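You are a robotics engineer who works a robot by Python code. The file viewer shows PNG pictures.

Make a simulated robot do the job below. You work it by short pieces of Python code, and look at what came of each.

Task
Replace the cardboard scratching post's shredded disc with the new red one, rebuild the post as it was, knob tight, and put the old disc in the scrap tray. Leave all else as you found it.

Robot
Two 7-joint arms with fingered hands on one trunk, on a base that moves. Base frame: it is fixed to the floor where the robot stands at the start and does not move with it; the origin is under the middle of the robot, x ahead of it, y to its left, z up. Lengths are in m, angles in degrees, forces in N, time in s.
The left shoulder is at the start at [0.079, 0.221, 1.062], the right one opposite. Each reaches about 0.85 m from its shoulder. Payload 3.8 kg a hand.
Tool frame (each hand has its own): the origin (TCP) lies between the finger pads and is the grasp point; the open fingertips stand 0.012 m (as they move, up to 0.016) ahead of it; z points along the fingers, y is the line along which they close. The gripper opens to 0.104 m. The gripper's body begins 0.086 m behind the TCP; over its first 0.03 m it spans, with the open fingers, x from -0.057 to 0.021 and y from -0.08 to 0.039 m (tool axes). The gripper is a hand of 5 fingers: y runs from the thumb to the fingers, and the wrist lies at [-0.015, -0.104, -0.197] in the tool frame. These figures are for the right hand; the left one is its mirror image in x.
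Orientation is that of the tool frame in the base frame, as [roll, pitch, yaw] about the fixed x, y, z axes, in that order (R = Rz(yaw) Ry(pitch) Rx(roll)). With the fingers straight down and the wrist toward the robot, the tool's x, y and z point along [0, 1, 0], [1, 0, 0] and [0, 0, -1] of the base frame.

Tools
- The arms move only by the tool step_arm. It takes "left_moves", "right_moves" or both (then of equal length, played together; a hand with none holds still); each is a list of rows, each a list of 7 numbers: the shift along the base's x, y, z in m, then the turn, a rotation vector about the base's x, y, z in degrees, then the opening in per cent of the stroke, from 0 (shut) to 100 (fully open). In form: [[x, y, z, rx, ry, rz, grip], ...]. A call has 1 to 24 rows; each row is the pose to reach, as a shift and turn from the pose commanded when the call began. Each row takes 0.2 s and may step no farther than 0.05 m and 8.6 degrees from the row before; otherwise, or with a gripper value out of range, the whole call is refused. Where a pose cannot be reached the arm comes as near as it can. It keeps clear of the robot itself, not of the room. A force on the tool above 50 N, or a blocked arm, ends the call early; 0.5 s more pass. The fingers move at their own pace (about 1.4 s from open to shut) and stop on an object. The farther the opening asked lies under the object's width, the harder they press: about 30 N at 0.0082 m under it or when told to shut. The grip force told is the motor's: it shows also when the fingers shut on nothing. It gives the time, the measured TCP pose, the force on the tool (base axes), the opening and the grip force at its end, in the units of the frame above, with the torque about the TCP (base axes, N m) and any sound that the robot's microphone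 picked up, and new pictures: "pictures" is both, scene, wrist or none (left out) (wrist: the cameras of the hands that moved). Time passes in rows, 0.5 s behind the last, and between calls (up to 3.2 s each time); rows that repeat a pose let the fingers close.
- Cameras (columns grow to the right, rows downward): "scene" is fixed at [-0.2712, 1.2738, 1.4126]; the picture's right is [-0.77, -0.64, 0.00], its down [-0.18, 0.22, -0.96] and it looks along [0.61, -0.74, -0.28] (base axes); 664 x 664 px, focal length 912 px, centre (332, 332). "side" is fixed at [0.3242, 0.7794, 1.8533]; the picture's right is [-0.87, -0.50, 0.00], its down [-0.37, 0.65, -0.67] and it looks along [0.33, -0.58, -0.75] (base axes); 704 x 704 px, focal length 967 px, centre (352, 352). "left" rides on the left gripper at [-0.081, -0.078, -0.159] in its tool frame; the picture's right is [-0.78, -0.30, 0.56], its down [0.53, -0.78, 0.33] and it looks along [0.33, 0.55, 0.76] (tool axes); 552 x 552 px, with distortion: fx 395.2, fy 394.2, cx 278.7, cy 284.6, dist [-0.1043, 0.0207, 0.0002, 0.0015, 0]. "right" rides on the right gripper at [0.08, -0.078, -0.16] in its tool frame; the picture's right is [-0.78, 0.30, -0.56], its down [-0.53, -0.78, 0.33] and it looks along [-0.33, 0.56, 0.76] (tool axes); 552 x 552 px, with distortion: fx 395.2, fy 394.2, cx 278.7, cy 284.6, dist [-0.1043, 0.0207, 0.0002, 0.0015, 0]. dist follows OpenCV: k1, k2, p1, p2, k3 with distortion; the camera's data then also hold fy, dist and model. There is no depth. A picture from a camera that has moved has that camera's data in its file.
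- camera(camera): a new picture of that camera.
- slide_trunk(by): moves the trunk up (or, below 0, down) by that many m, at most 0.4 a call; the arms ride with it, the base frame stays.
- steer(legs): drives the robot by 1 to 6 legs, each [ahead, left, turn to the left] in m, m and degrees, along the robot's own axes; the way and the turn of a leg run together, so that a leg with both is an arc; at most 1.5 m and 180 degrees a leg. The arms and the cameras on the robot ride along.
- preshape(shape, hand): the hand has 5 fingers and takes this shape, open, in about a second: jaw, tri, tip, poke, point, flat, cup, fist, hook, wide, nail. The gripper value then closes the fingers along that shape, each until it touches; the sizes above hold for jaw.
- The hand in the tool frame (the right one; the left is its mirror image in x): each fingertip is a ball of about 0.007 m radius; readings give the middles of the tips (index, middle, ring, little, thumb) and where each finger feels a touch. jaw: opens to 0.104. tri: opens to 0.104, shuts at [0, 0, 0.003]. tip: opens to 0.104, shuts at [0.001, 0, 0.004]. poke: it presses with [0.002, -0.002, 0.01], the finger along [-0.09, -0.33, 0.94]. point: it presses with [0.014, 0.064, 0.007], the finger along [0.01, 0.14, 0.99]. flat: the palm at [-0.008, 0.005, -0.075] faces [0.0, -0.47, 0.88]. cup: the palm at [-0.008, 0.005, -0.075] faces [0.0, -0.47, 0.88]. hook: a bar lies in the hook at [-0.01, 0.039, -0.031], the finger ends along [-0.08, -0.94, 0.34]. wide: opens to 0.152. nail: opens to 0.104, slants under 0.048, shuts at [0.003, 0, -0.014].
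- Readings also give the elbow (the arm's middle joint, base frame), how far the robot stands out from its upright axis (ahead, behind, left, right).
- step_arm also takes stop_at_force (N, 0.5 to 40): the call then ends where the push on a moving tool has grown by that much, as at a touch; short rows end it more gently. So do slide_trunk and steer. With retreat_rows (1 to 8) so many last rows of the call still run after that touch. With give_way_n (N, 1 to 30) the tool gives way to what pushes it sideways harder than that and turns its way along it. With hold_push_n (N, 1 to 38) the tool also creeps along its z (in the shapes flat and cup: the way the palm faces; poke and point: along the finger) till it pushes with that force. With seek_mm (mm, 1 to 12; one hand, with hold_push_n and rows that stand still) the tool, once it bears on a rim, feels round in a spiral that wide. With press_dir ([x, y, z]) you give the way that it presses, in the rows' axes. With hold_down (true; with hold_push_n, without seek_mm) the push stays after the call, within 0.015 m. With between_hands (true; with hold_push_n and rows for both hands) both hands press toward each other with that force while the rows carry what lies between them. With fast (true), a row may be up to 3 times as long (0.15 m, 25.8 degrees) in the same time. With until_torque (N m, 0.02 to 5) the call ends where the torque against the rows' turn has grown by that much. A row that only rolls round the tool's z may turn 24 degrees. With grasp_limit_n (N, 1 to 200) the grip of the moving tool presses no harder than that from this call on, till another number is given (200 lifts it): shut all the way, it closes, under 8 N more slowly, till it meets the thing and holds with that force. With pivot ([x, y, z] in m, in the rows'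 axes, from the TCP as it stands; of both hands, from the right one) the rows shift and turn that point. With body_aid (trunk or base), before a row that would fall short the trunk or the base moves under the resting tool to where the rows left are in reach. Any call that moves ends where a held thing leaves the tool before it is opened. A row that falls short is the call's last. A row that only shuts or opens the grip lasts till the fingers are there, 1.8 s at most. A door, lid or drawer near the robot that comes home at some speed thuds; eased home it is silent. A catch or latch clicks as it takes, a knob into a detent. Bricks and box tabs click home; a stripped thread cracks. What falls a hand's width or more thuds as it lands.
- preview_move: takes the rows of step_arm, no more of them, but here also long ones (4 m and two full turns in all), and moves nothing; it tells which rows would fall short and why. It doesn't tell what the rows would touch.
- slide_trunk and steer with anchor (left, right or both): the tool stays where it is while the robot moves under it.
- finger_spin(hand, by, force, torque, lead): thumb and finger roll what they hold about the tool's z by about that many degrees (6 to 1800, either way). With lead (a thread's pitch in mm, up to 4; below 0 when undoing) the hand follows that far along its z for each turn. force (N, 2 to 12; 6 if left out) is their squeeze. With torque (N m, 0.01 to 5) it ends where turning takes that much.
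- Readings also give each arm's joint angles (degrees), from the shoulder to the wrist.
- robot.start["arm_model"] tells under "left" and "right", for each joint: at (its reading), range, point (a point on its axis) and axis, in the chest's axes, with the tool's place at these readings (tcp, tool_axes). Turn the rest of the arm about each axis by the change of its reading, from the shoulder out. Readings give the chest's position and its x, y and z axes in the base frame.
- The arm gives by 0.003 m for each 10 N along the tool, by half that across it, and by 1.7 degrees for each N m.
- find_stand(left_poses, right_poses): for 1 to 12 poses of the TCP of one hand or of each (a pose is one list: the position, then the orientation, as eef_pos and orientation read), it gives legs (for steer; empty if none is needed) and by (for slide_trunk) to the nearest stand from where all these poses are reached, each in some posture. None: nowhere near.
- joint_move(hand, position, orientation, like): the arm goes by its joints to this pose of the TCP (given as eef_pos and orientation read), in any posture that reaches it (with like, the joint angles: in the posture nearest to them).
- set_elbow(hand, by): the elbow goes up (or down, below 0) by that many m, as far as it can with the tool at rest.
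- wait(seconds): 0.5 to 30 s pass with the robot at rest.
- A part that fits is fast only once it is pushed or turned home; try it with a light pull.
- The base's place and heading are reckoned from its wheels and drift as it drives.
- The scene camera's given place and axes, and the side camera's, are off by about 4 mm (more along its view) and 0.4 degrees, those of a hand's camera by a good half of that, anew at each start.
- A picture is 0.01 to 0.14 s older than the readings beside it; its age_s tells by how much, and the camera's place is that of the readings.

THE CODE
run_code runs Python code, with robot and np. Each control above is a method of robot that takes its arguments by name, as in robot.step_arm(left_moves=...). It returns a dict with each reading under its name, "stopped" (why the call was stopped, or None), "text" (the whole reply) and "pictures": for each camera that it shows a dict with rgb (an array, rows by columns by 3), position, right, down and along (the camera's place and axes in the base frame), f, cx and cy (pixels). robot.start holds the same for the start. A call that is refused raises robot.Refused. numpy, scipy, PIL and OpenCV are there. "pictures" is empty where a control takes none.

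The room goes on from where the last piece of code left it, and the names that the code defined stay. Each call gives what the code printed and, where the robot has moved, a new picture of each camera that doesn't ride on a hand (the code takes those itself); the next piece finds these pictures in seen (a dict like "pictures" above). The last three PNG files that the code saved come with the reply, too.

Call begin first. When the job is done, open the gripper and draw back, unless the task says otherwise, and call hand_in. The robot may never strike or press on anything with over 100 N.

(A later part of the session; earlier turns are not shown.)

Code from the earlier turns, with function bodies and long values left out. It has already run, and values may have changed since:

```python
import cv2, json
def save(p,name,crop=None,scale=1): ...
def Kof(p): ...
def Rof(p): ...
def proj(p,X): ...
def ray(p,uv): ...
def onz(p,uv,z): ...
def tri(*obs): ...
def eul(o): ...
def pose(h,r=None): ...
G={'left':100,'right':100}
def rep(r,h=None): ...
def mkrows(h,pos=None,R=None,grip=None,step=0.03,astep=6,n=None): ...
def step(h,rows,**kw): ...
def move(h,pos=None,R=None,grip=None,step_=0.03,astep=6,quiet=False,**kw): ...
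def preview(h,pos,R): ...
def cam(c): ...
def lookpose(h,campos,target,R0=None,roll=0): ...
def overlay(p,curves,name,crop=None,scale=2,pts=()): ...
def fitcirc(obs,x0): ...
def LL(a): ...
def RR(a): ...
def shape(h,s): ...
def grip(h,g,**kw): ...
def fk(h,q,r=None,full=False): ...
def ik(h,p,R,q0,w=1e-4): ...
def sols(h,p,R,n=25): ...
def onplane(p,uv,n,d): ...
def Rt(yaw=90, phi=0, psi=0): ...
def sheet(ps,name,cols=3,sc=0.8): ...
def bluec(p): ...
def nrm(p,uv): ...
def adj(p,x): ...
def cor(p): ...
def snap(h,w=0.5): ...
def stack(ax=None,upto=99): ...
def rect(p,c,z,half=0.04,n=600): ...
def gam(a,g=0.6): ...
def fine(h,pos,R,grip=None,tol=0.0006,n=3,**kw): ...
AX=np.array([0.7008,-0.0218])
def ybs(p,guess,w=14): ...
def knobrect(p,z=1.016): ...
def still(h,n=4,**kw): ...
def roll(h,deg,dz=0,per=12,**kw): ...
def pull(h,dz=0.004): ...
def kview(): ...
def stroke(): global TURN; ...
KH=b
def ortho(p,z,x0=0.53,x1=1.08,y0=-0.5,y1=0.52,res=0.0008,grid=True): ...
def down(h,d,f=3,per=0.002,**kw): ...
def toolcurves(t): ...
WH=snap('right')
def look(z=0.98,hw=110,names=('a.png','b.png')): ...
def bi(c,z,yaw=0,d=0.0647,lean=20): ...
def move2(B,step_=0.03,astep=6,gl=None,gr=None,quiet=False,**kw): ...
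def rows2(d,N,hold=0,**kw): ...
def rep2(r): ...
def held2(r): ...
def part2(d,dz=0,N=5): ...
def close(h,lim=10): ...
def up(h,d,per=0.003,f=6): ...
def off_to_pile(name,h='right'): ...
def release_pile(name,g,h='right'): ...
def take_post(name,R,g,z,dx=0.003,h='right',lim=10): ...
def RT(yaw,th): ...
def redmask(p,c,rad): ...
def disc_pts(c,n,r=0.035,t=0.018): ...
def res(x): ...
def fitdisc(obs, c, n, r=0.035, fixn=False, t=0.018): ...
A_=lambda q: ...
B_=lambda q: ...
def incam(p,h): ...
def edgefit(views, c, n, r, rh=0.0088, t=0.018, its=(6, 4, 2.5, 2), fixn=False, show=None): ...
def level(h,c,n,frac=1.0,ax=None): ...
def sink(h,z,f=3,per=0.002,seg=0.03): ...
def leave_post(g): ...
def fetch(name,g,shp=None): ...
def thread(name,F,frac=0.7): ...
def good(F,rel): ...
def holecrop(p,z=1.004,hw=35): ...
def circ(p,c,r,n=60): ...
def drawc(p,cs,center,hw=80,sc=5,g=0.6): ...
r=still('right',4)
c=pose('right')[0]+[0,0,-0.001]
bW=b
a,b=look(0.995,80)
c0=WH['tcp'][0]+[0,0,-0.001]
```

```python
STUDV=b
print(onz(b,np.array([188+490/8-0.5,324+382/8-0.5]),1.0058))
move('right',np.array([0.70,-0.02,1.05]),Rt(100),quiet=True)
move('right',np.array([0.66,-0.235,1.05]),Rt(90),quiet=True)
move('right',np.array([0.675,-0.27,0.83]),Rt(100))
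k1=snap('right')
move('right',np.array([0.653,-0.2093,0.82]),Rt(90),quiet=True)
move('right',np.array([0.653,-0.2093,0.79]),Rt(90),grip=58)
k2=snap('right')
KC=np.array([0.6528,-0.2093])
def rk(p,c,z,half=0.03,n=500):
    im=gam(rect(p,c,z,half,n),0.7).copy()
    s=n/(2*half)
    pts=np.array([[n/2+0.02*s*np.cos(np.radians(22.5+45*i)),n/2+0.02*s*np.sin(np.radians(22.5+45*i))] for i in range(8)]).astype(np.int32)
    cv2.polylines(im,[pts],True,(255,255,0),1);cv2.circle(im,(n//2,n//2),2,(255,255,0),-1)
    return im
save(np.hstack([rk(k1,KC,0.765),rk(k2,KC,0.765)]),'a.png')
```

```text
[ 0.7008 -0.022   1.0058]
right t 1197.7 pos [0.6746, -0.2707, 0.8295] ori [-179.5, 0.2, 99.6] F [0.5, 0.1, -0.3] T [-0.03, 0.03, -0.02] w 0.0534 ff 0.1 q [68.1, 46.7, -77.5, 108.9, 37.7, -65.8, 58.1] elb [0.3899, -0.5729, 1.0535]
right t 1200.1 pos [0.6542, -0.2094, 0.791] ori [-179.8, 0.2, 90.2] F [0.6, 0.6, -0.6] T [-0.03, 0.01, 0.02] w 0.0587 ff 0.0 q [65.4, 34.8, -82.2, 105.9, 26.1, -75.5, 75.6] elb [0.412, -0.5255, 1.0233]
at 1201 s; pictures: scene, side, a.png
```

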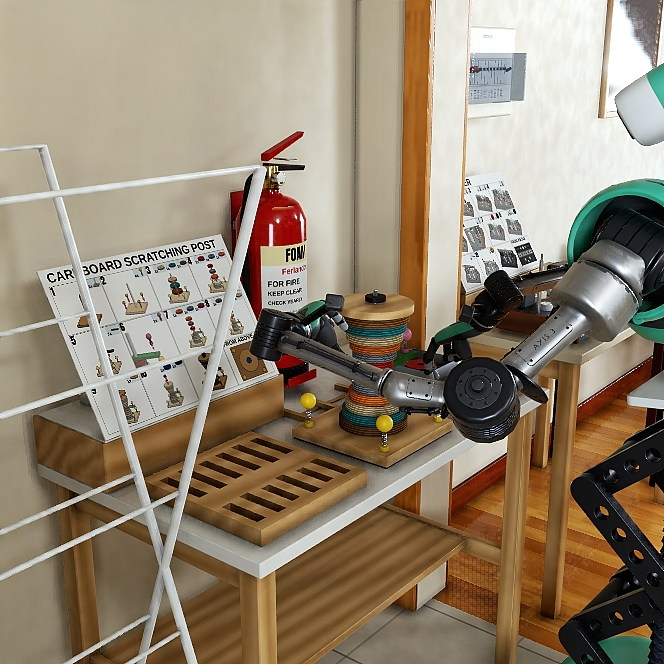

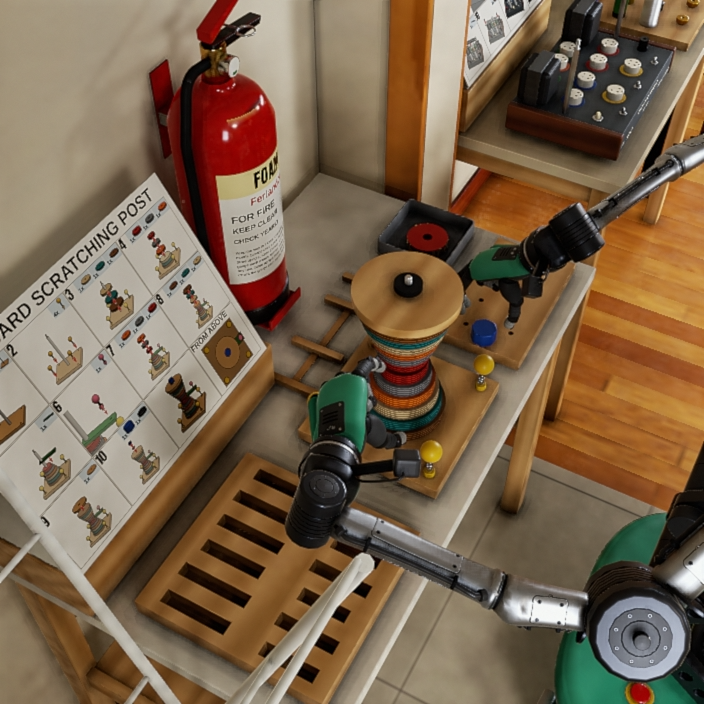

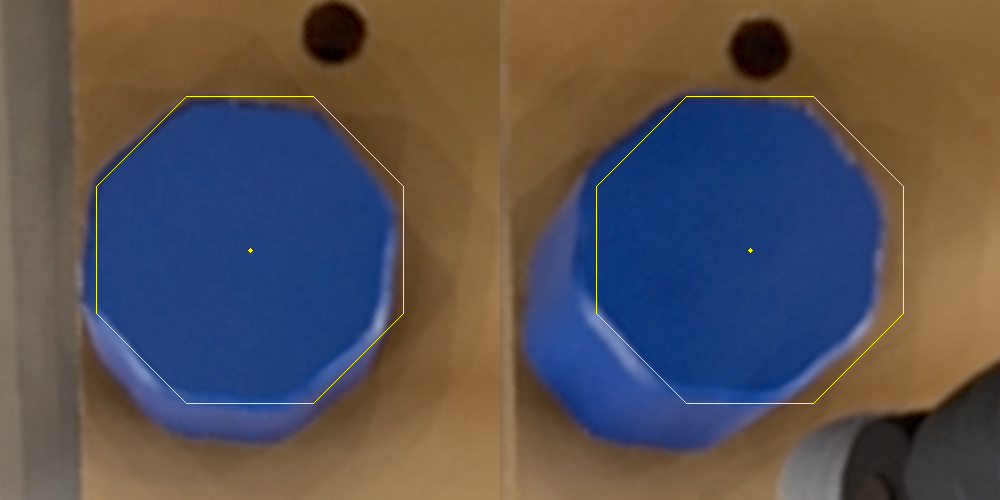

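```python
R85=Rt(85)
fine('right',np.array([0.6535,-0.2085,0.785]),R85)
down('right',pose('right')[0][2]-0.7578,f=3)
fine('right',np.array([0.6535,-0.2085,0.7576]),R85,n=1)
print(pose('right')[0])
close('right',14)
up('right',0.015,0.003,6)
k3=snap('right');print(pose('right')[0])
c=pose('right')[0]+[0,0,0.007]
save(np.hstack([drawc(KH,[],KH['tcp'][0]+[0,0,0.007],hw=75,sc=4),drawc(k3,[],c,hw=75,sc=4)]),'a.png');print(KH['tcp'][0])
```

```text
right t 1205.7 pos [0.6536, -0.2073, 0.757] ori [179.8, -0.1, 85.3] F [0.3, -0.1, -0.2] T [0.02, 0.01, 0.0] w 0.0586 ff 0.1 q [61.5, 31.9, -82.9, 101.7, 20.8, -75.7, 81.1] elb [0.4087, -0.509, 1.003]
[ 0.6526 -0.2078  0.7577]
closed [0.6527, -0.2079, 0.7579] 0.0301 13.8 [-0.19, -0.41, -0.05] [[0.0077, 0.017, 0.0037], [-0.0075, 0.0173, 0.0047], None, None, [0.0005, -0.0209, 0.0035]] None
up [0.6533, -0.2101, 0.7722] [0.5, 0.4, 0.3] 0.03 14.4 [[0.0084, 0.0163, 0.0037], [-0.0073, 0.0174, 0.0054], None, None, [0.0012, -0.0209, 0.003]] None
[ 0.6533 -0.2103  0.772 ]
origin [204 280] scale 4
origin [208 284] scale 4
[ 0.7021 -0.0229  1.0689]
at 1211 s; pictures: scene, side, a.png
```

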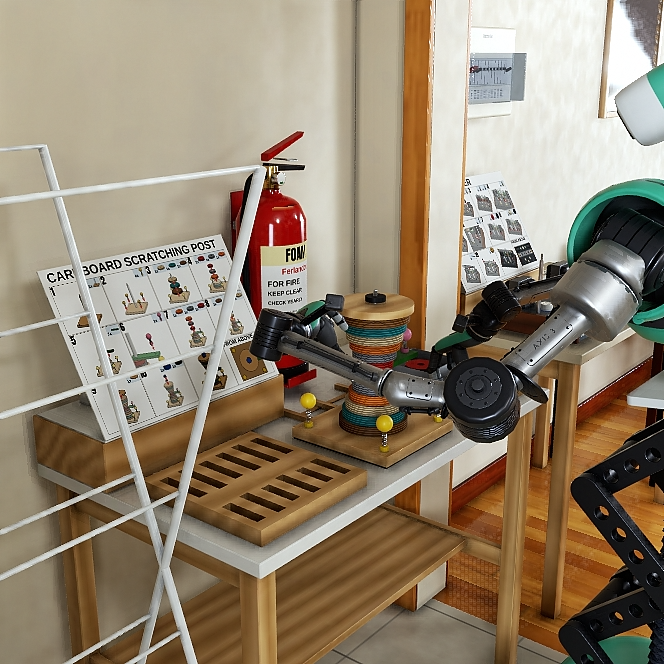

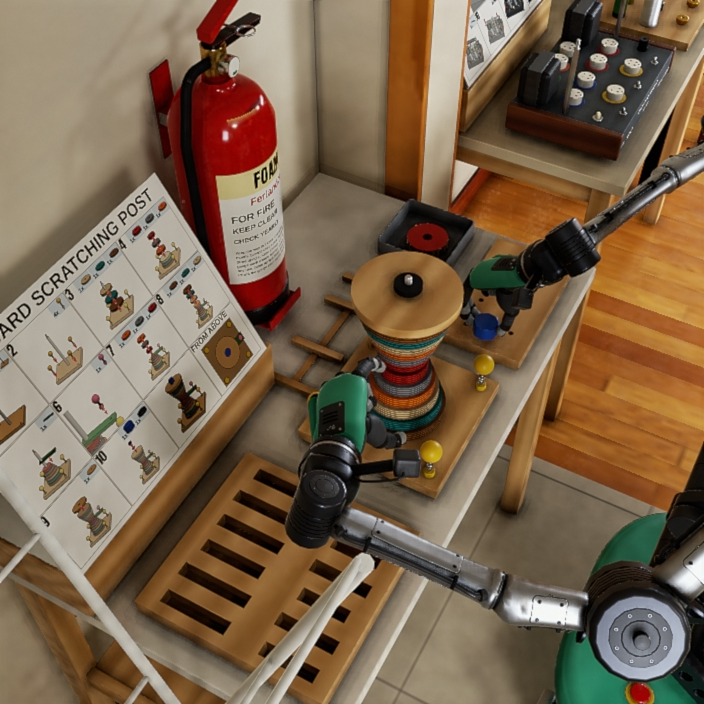

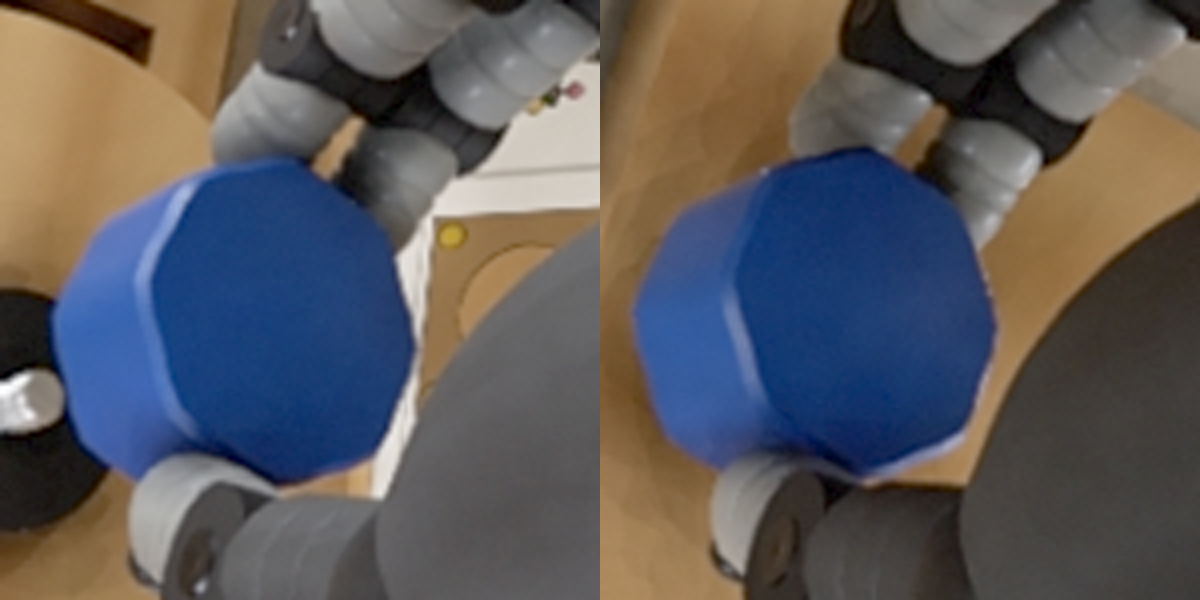

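```python
move('right',np.array([0.653,-0.225,0.83]),Rt(90),quiet=True)
move('right',np.array([0.66,-0.225,1.06]),Rt(90),step_=0.025,quiet=True)
move('right',np.array([*AX,1.06]),Rt(100),step_=0.025)
for y in (160,150,140,130,70,60,50,40,30,20):
    rows=mkrows('right',np.array([*AX,1.012]),Rt(y),None,0.03,6)
    t=robot.preview_move(right_moves=rows)['text'];print(y,t[:260].split('right fingertips')[0].replace('\n',' '))
```

```text
right t 1216.8 pos [0.7017, -0.0209, 1.0606] ori [-179.9, 0.0, 100.0] F [-0.5, 0.6, -1.1] T [-0.01, -0.02, 0.01] w 0.0299 ff 13.9 q [95.1, -1.5, -69.3, 74.2, 49.0, -90.8, 58.0] elb [0.4836, -0.3449, 1.1545]
160 every row is in reach 
150 every row is in reach 
140 every row is in reach 
130 every row is in reach 
70 every row is in reach 
60 every row is in reach 
50 every row is in reach 
40 every row is in reach 
30 right hand would fall short: row 11, 12 (row 11: joint 2 at its end (1 is at the shoulder); short by 0.004 m and 6.0 degrees; no clear posture reaches the last pose from here; it does with the base 0.1 m ahead and 0.0 to the left; it does with the tool turned 
20 right hand would fall short: row 11, 12, 13, 14 (row 11: joint 2 at its end (1 is at the shoulder); short by 0.003 m and 5.0 degrees; no clear posture reaches the last pose from here; it does with the base 0.1 m ahead and 0.0 to the left; it does with the tool
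at 1217 s; pictures: scene, side
```

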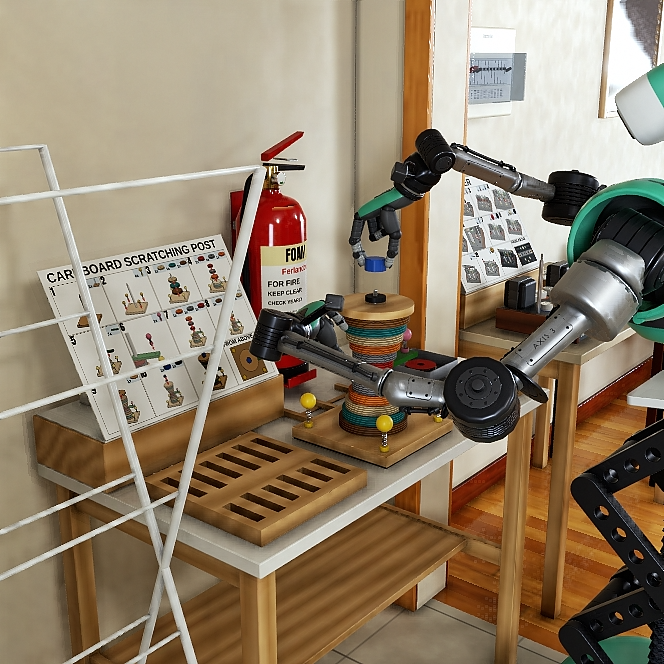

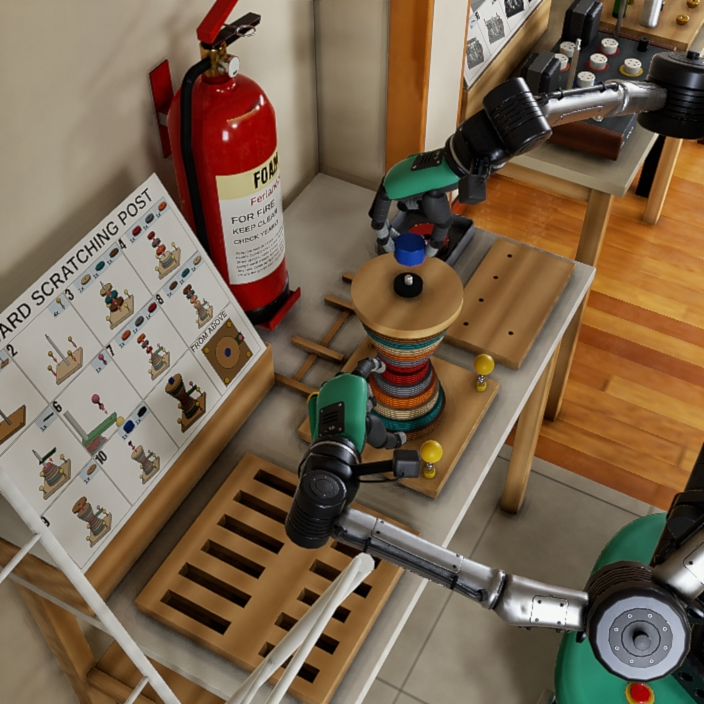

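```python
move('right',np.array([*AX,1.06]),Rt(145),quiet=True)
kA=snap('right')
move('right',np.array([*AX,1.030]),Rt(145),step_=0.01,quiet=True)
fine('right',np.array([*AX,1.030]),Rt(145))
a,b=look(1.01,70);print(pose('right')[0])
P=pose('right')[0]
def rk2(p,z,half=0.03,n=500):
    im=gam(rect(p,AX,z,half,n),0.6).copy()
    s=n/(2*half)
    for r_ in (0.004,0.0185,0.02): cv2.circle(im,(n//2,n//2),int(r_*s),(255,255,0),1)
    return im
save(np.hstack([rk2(b,P[2]+0.006),rk2(kA,1.0058),rk2(kA,0.9945)]),'b.png')
```

```text
[ 0.7011 -0.0213  1.0303]
at 1223 s; pictures: scene, side, a.png, b.png
```

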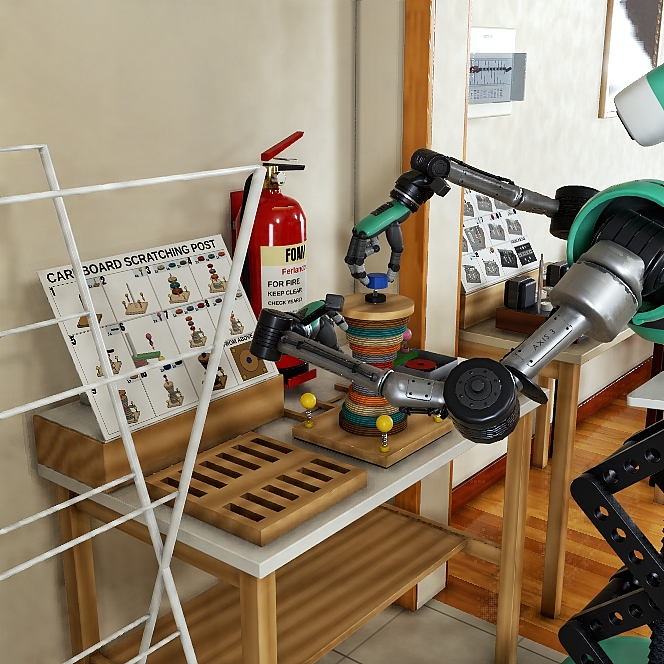

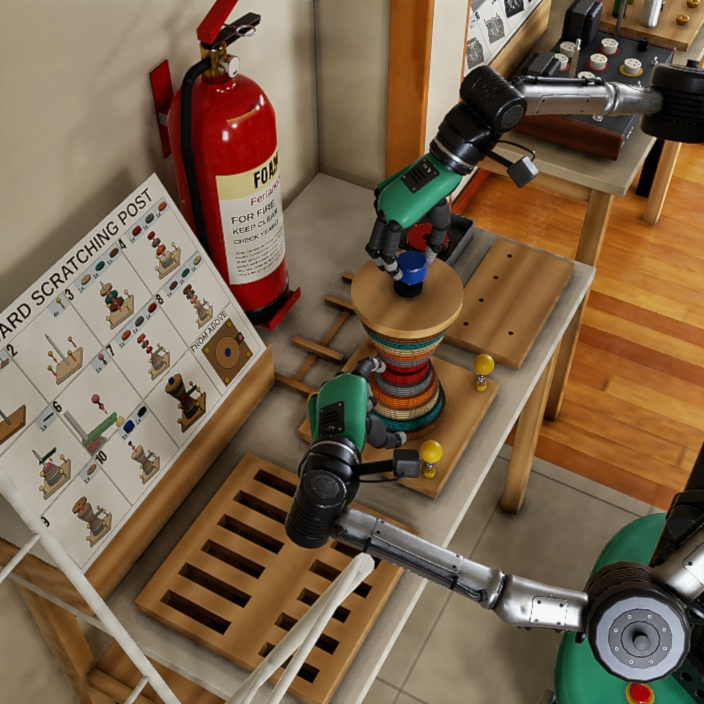

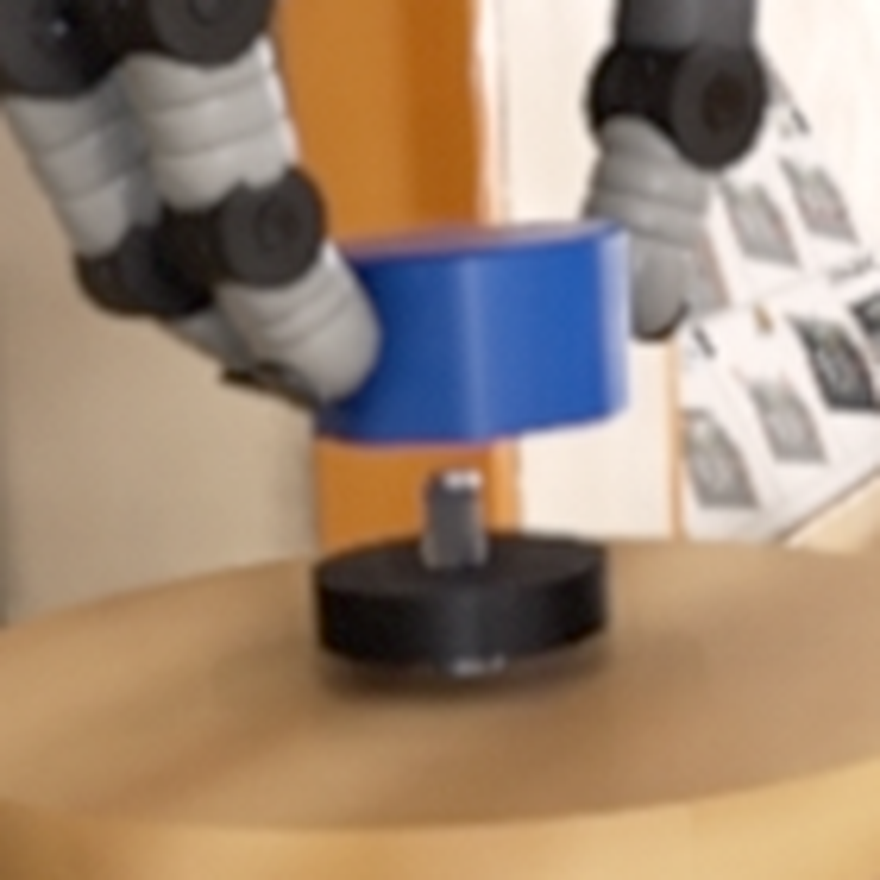

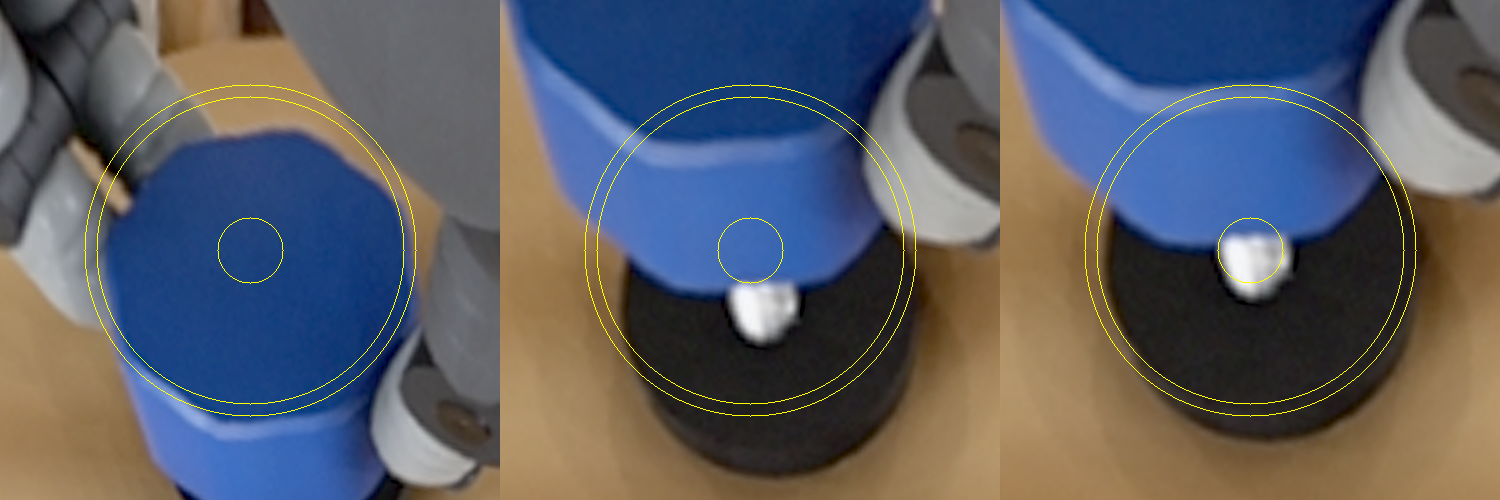

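```python
P=pose('right')[0]
step('right',[[0.0022,0,-0.002,0,0,0,G['right']]]*3)
a,b=look(1.01,70);P=pose('right')[0];print(P)
save(np.hstack([rk2(b,P[2]+0.006),rk2(kA,0.9945)]),'b.png')
```

```text
[ 0.7013 -0.0219  1.0279]
at 1224 s; pictures: scene, side, a.png, b.png
```

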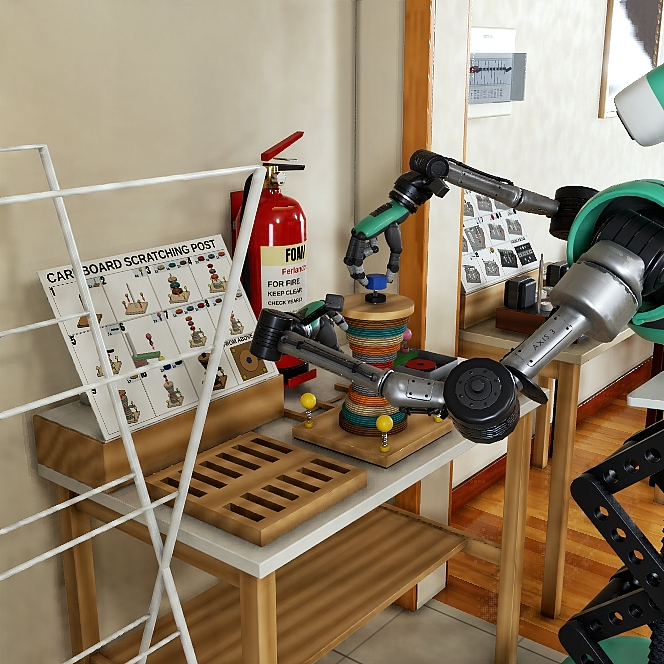

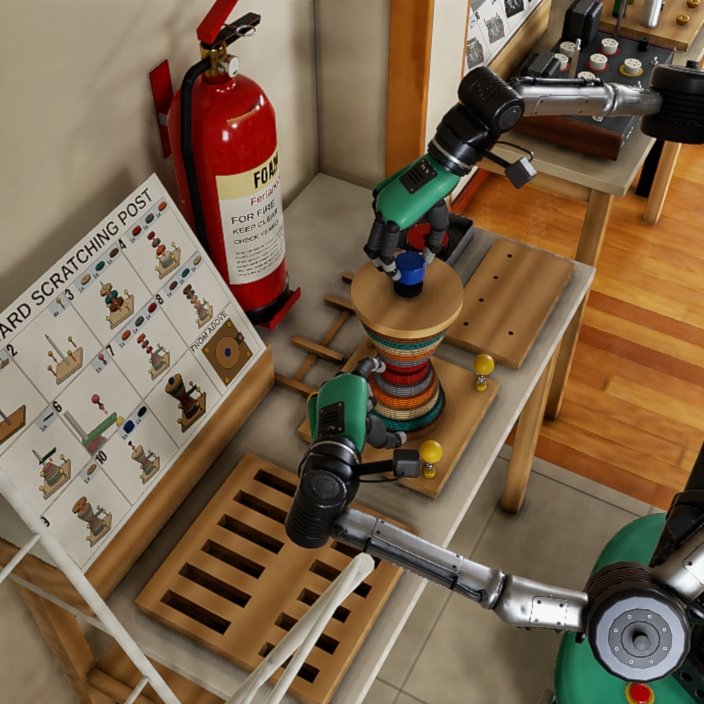

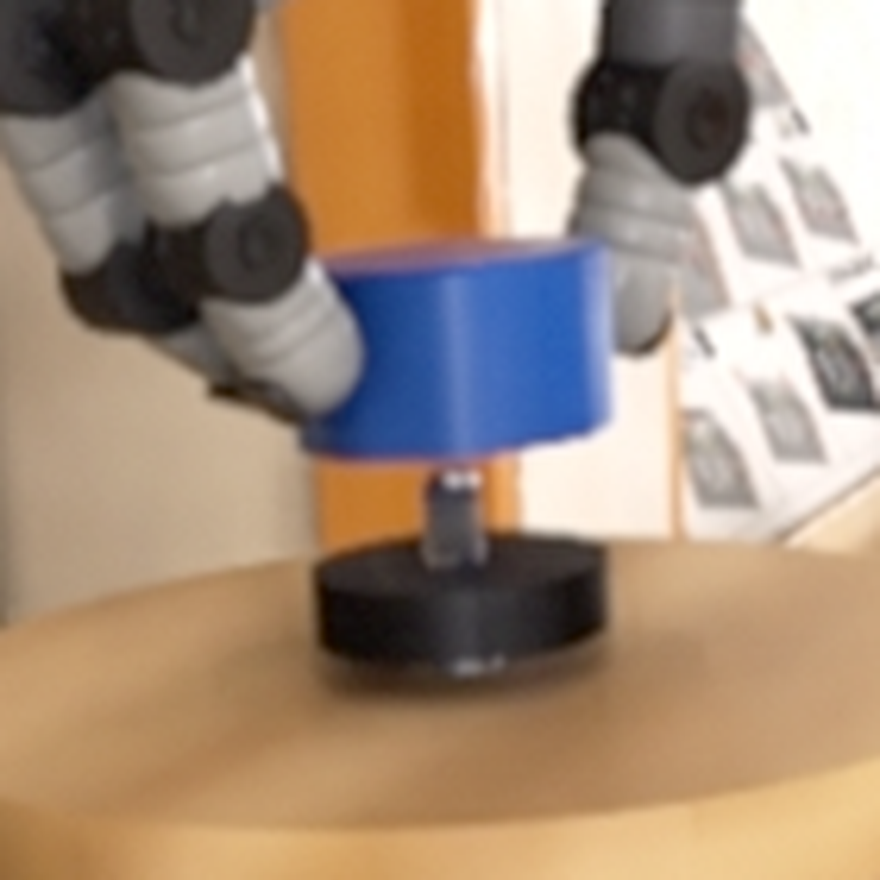

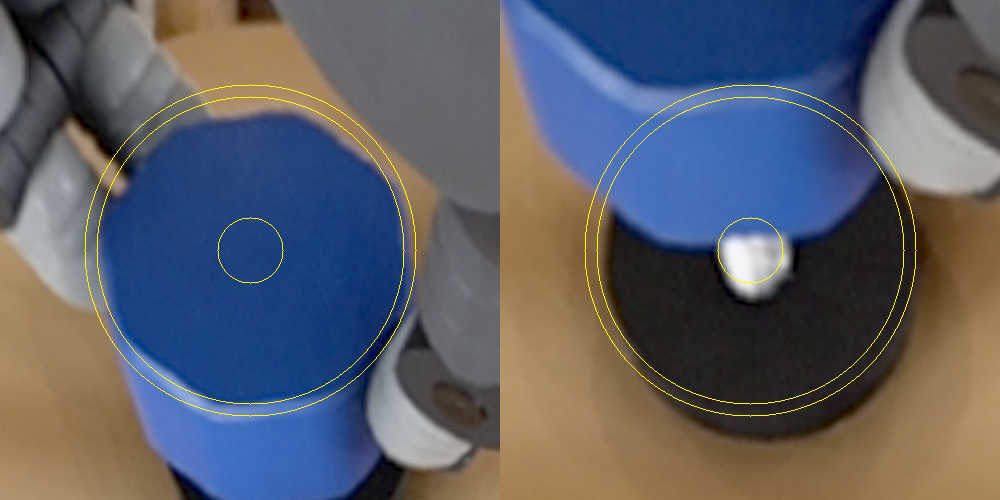

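```python
step('right',[[0,-0.0003,0,0,0,0,G['right']]])
r=down('right',0.014,f=3,per=0.001)
r=still('right',5);print(r['right_eef_pos'],r['right_mean force'],r['right_torque'])
a,b=look(1.0,70)
```

```text
right t 1227.0 pos [0.7017, -0.0201, 1.0165] ori [179.9, 0.0, 145.1] F [2.1, 0.7, 0.1] T [0.01, -0.03, 0.04] w 0.0299 ff 14.0 q [87.4, 5.5, -65.4, 73.5, 67.9, -72.3, 7.7] elb [0.4867, -0.3829, 1.1126]
STOPPED: stopped in row 12 (right hand): the force on the tool changed by as much as was asked; the commanded pose now lies on the row's line, as far along as the tool got
[0.7016, -0.02, 1.0165] [2.44, 0.22, -0.22] [0.0, -0.02, -0.01]
at 1229 s; pictures: scene, side, a.png, b.png
```

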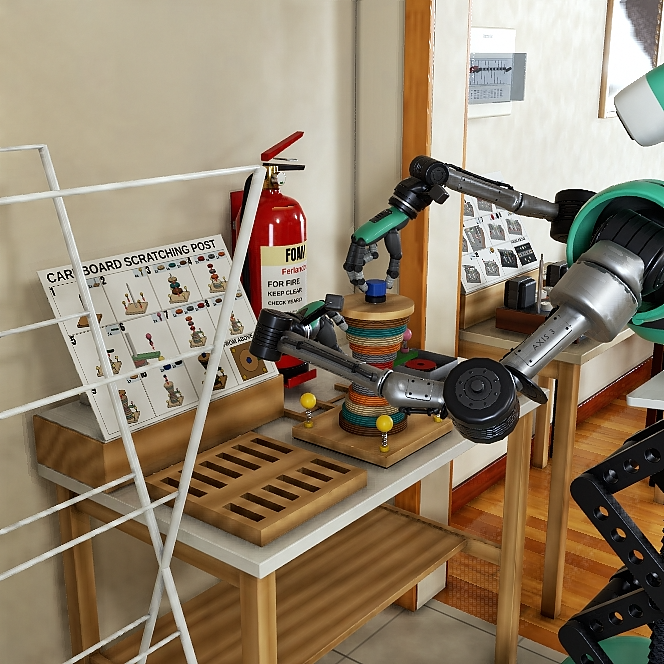

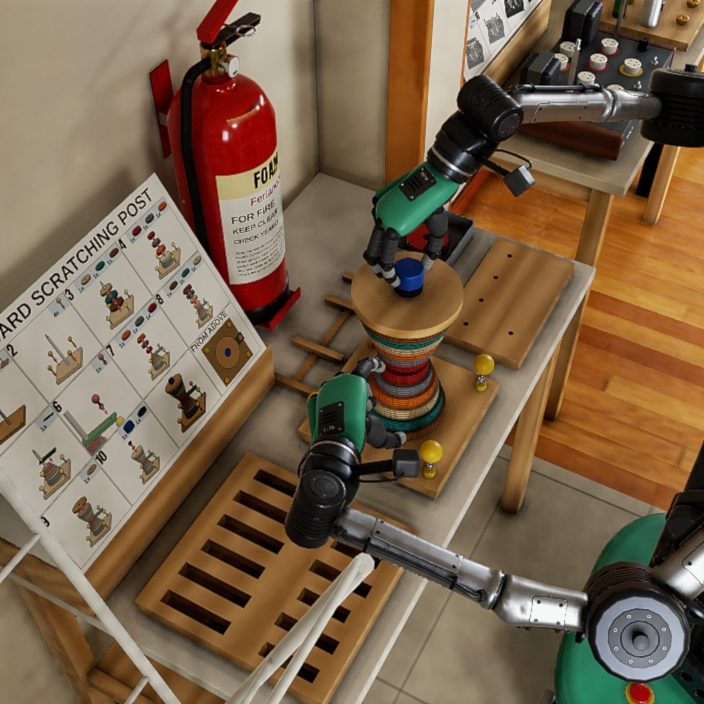

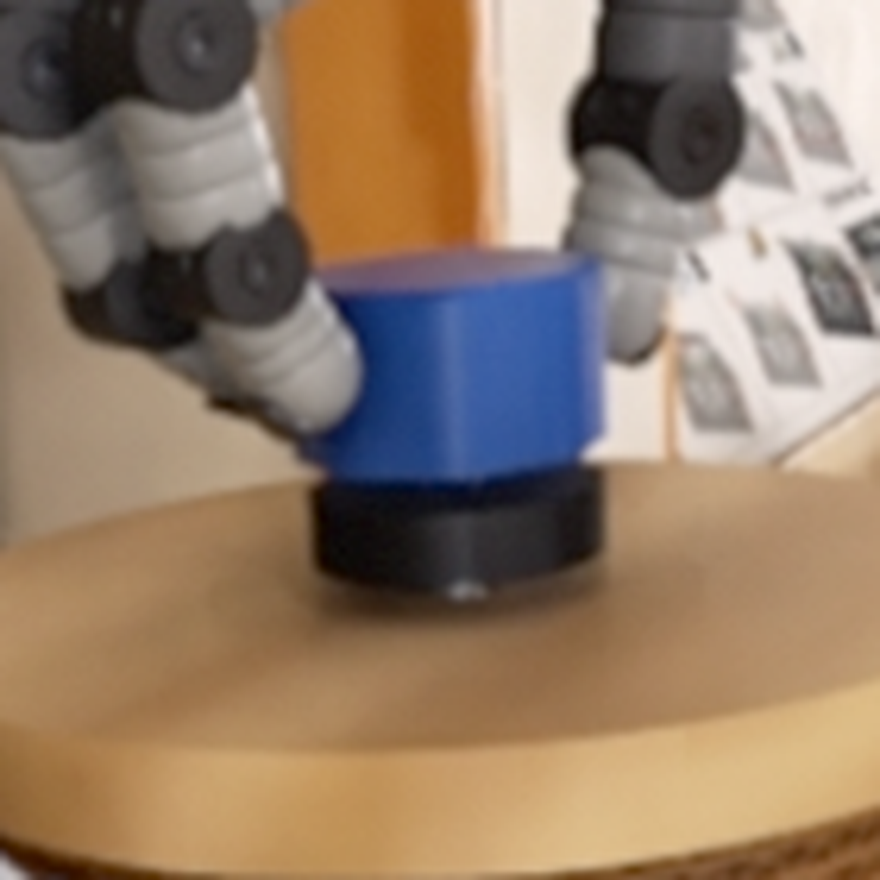

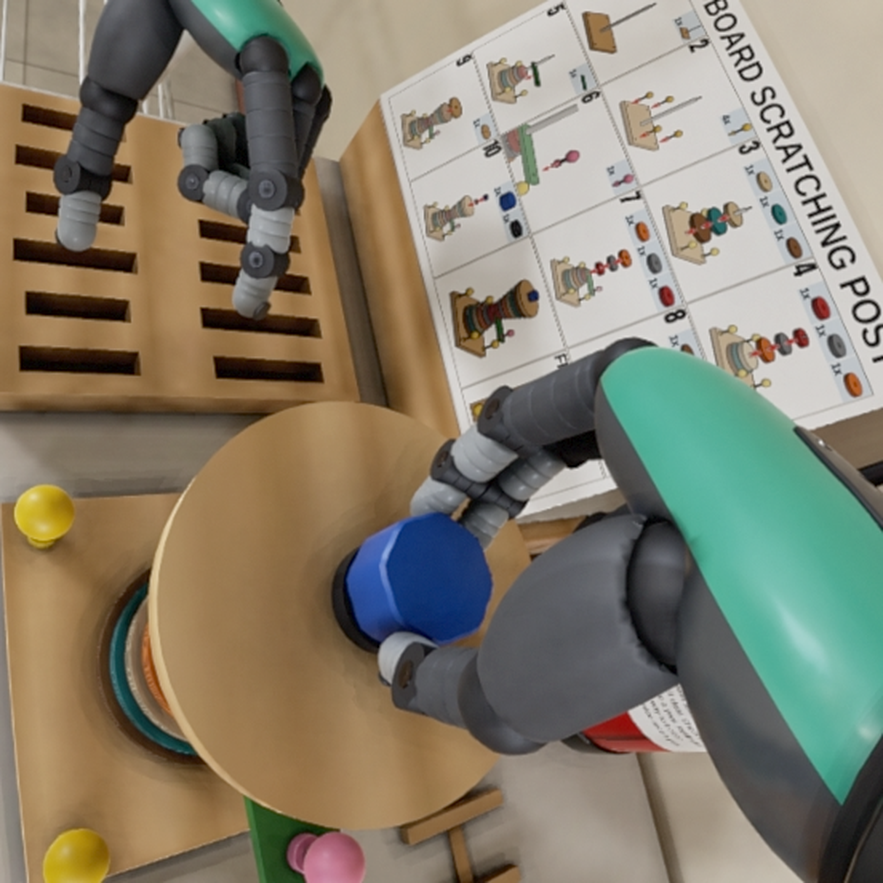

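```python
step('right',[[0.0007,0,0,0,0,0,G['right']]]*2)
r=still('right',5);print(r['right_eef_pos'],r['right_mean force'],r['right_torque'])
r=down('right',0.004,f=3.5,per=0.0005)
r=still('right',5);print(r['right_eef_pos'],r['right_mean force'],r['right_torque'])
v0=kview()
def stat(tag=''):
    r=still('right',5);print(tag,r['right_eef_pos'],r['right_orientation'],r['right_mean force'],r['right_torque'],r['right_grip_width'],r['right_finger_force'],[l for l in r['text'].split('\n') if 'sound' in l or 'hear' in l]);return r
save(v0,'a.png',None,2)
```

```text
[0.7018, -0.0199, 1.0166] [0.9, -0.38, -0.9] [0.03, -0.05, -0.01]
right t 1232.1 pos [0.7024, -0.021, 1.0163] ori [-180.0, -0.3, 144.9] F [0.0, -0.8, 0.6] T [0.04, -0.01, -0.01] w 0.0298 ff 14.1 q [87.4, 5.2, -65.3, 72.9, 67.8, -72.5, 7.6] elb [0.486, -0.3807, 1.1158]
STOPPED: stopped in row 7 (right hand): the force on the tool changed by as much as was asked; the commanded pose now lies on the row's line, as far along as the tool got
[0.7023, -0.021, 1.0163] [0.7, -0.83, 1.38] [-0.05, -0.03, -0.01]
at 1233 s; pictures: scene, side, a.png
```

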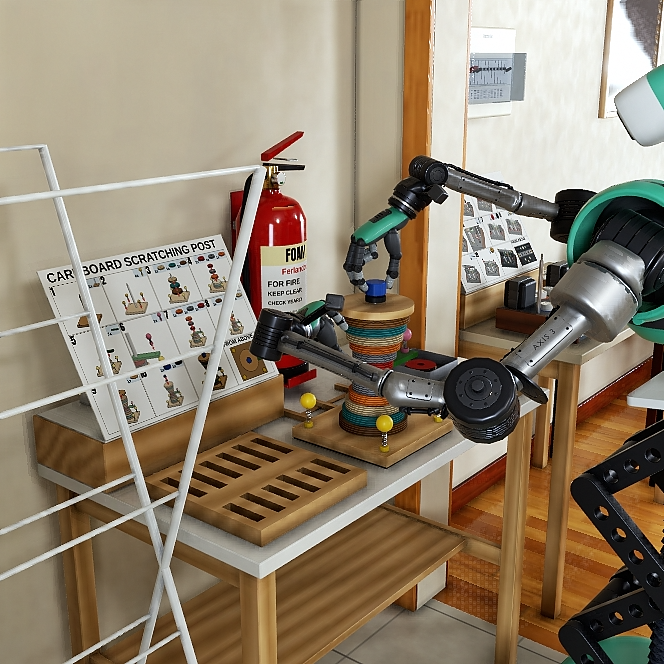

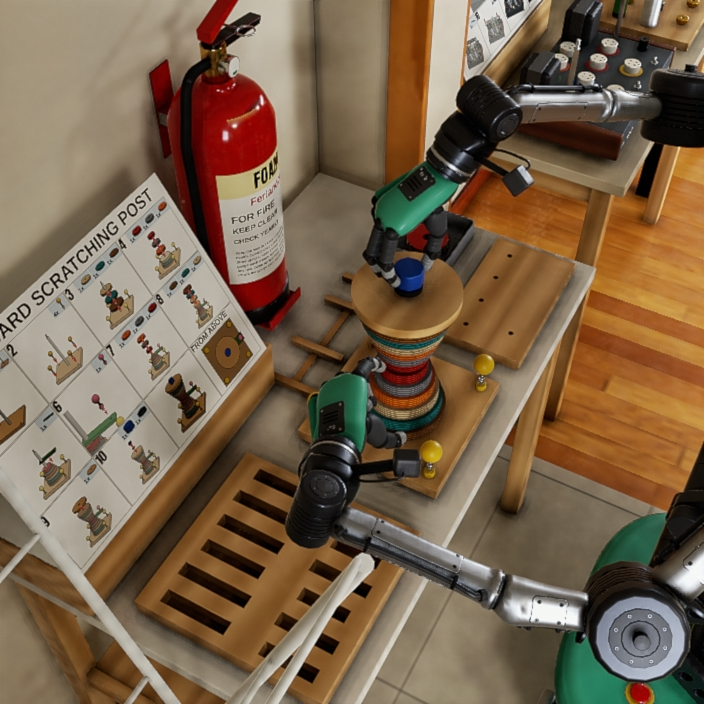

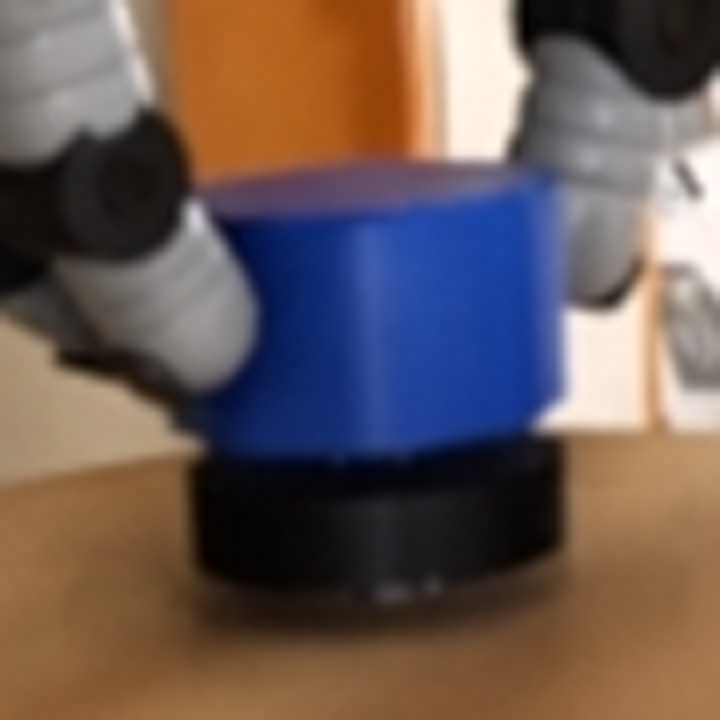

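```python
def piv(off=-0.0018):
    return list(pose('right')[1].apply([0,off,0]))
step('right',[[0,0,-0.0008,0,0,0,0]])
stat('pre')
for i in range(3):
    r=roll('right',-30,dz=-0.0002,per=7.5,until_torque=0.25,pivot=piv())
    print(r['stopped']);stat(str(i))
    if r['stopped']: break
v1=kview()
r=pull('right',0.003);print('pull',r['right_eef_pos'],r['right_mean force'])
v2=kview()
step('right',[[0,0,-0.0015,0,0,0,0],[0,0,-0.003,0,0,0,0]]);stat('back')
save(np.hstack([v0,v1,v2]),'a.png',None,1.3)
```

```text
pre [0.7021, -0.0211, 1.0163] [-180.0, -0.2, 144.9] [2.93, -0.58, 1.59] [0.02, -0.02, 0.0] 0.0298 14.0 []
None
0 [0.7029, -0.0219, 1.0176] [-180.0, -0.3, 115.2] [-0.35, -1.38, 0.81] [-0.01, 0.01, 0.02] 0.0301 14.0 []
None
1 [0.7039, -0.0229, 1.0172] [-179.7, -0.3, 85.1] [-2.76, -2.19, 0.7] [-0.01, 0.0, 0.05] 0.0306 14.5 []
None
2 [0.7011, -0.0242, 1.0171] [180.0, -0.2, 54.8] [-3.21, -2.27, -0.9] [0.03, 0.03, 0.05] 0.0306 14.1 []
pull [0.7009, -0.0244, 1.0176] [-3.88, -2.39, -5.21]
back [0.701, -0.0245, 1.0171] [-179.8, -0.1, 55.0] [-4.29, -1.56, -0.08] [0.02, 0.06, 0.01] 0.0305 13.9 []
at 1244 s; pictures: scene, side, a.png
```

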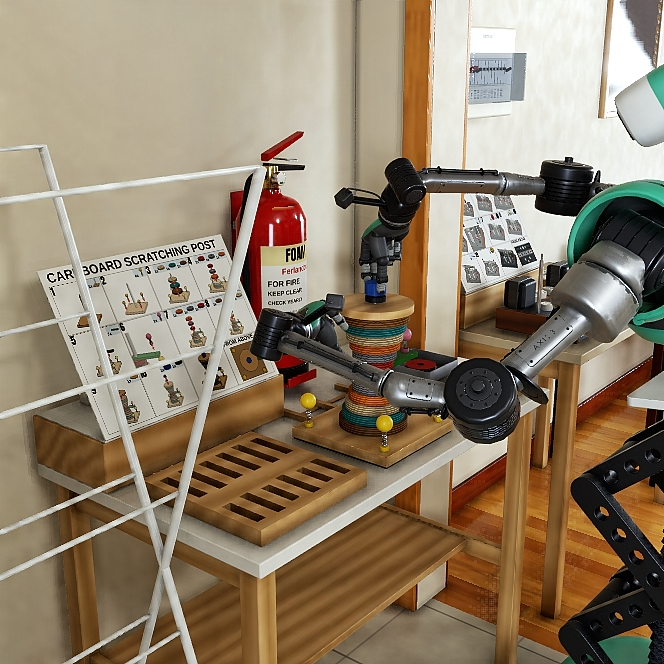

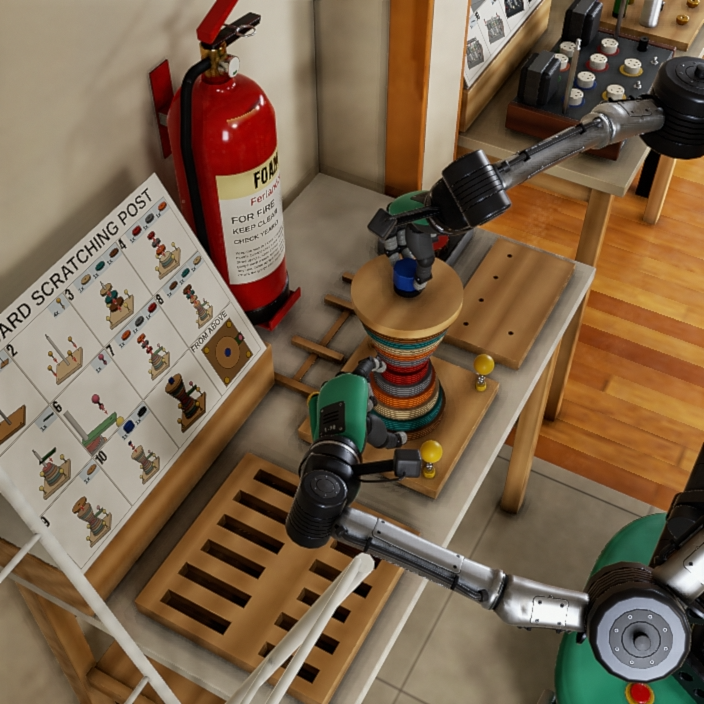

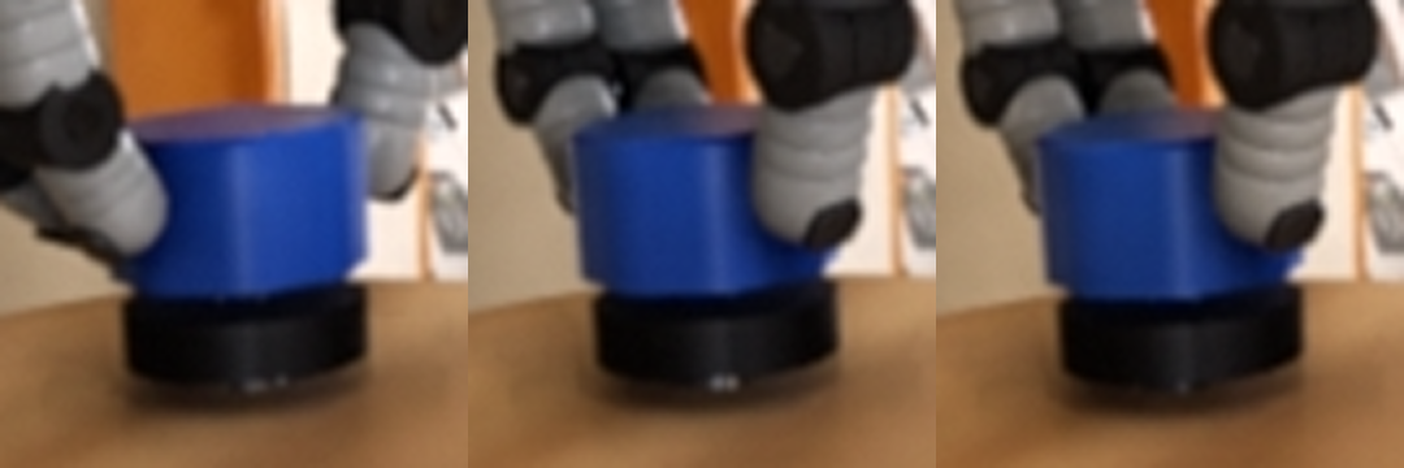

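```python
def null(th=1.2,n=3,k=0.00035,z=False):
    for i in range(n):
        r=still('right',4);F_=np.array(r['right_mean force'])
        if not z: F_[2]=0
        if np.linalg.norm(F_)<th: break
        s_=np.clip(F_*k,-0.0015,0.0015);step('right',[[s_[0],s_[1],s_[2],0,0,0,G['right']]])
    return r
null();stat('nulled')
P55=pose('right')[0]
TURN=90
def regrip(z,yaw=145,lim=14,xy=None):
    step('right',[[0,0,0,0,0,0,58]])
    p0=pose('right')[0]
    tgt=np.array([*(xy if xy is not None else (0.7022,-0.0210)),z])
    r=move('right',tgt,Rt(yaw),astep=8,quiet=True)
    if r['stopped']: print('STOP',r['stopped']);return False
    fine('right',tgt,Rt(yaw),tol=0.001,n=1)
    return True
regrip(1.0165)
kk=snap('right');v=kview()
close('right',14)
null();stat('gripped')
save(np.hstack([cv2.resize(v,(500,500)),rk2(kk,1.0225)]),'a.png')
```

```text
nulled [0.701, -0.0236, 1.0167] [-180.0, -0.1, 55.0] [0.64, 1.01, 1.1] [-0.01, -0.02, 0.02] 0.0302 14.0 []
closed [0.7024, -0.0212, 1.0154] 0.0321 9.7 [0.48, 0.14, 0.08] [[0.0082, 0.0176, 0.0043], [-0.007, 0.0159, 0.0028], None, None, [0.0007, -0.0212, 0.0032]] None
gripped [0.7024, -0.0212, 1.0154] [179.7, -0.2, 145.0] [0.13, 0.21, -0.12] [-0.01, 0.02, -0.02] 0.0321 9.7 []
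at 1261 s; pictures: scene, side, a.png
```

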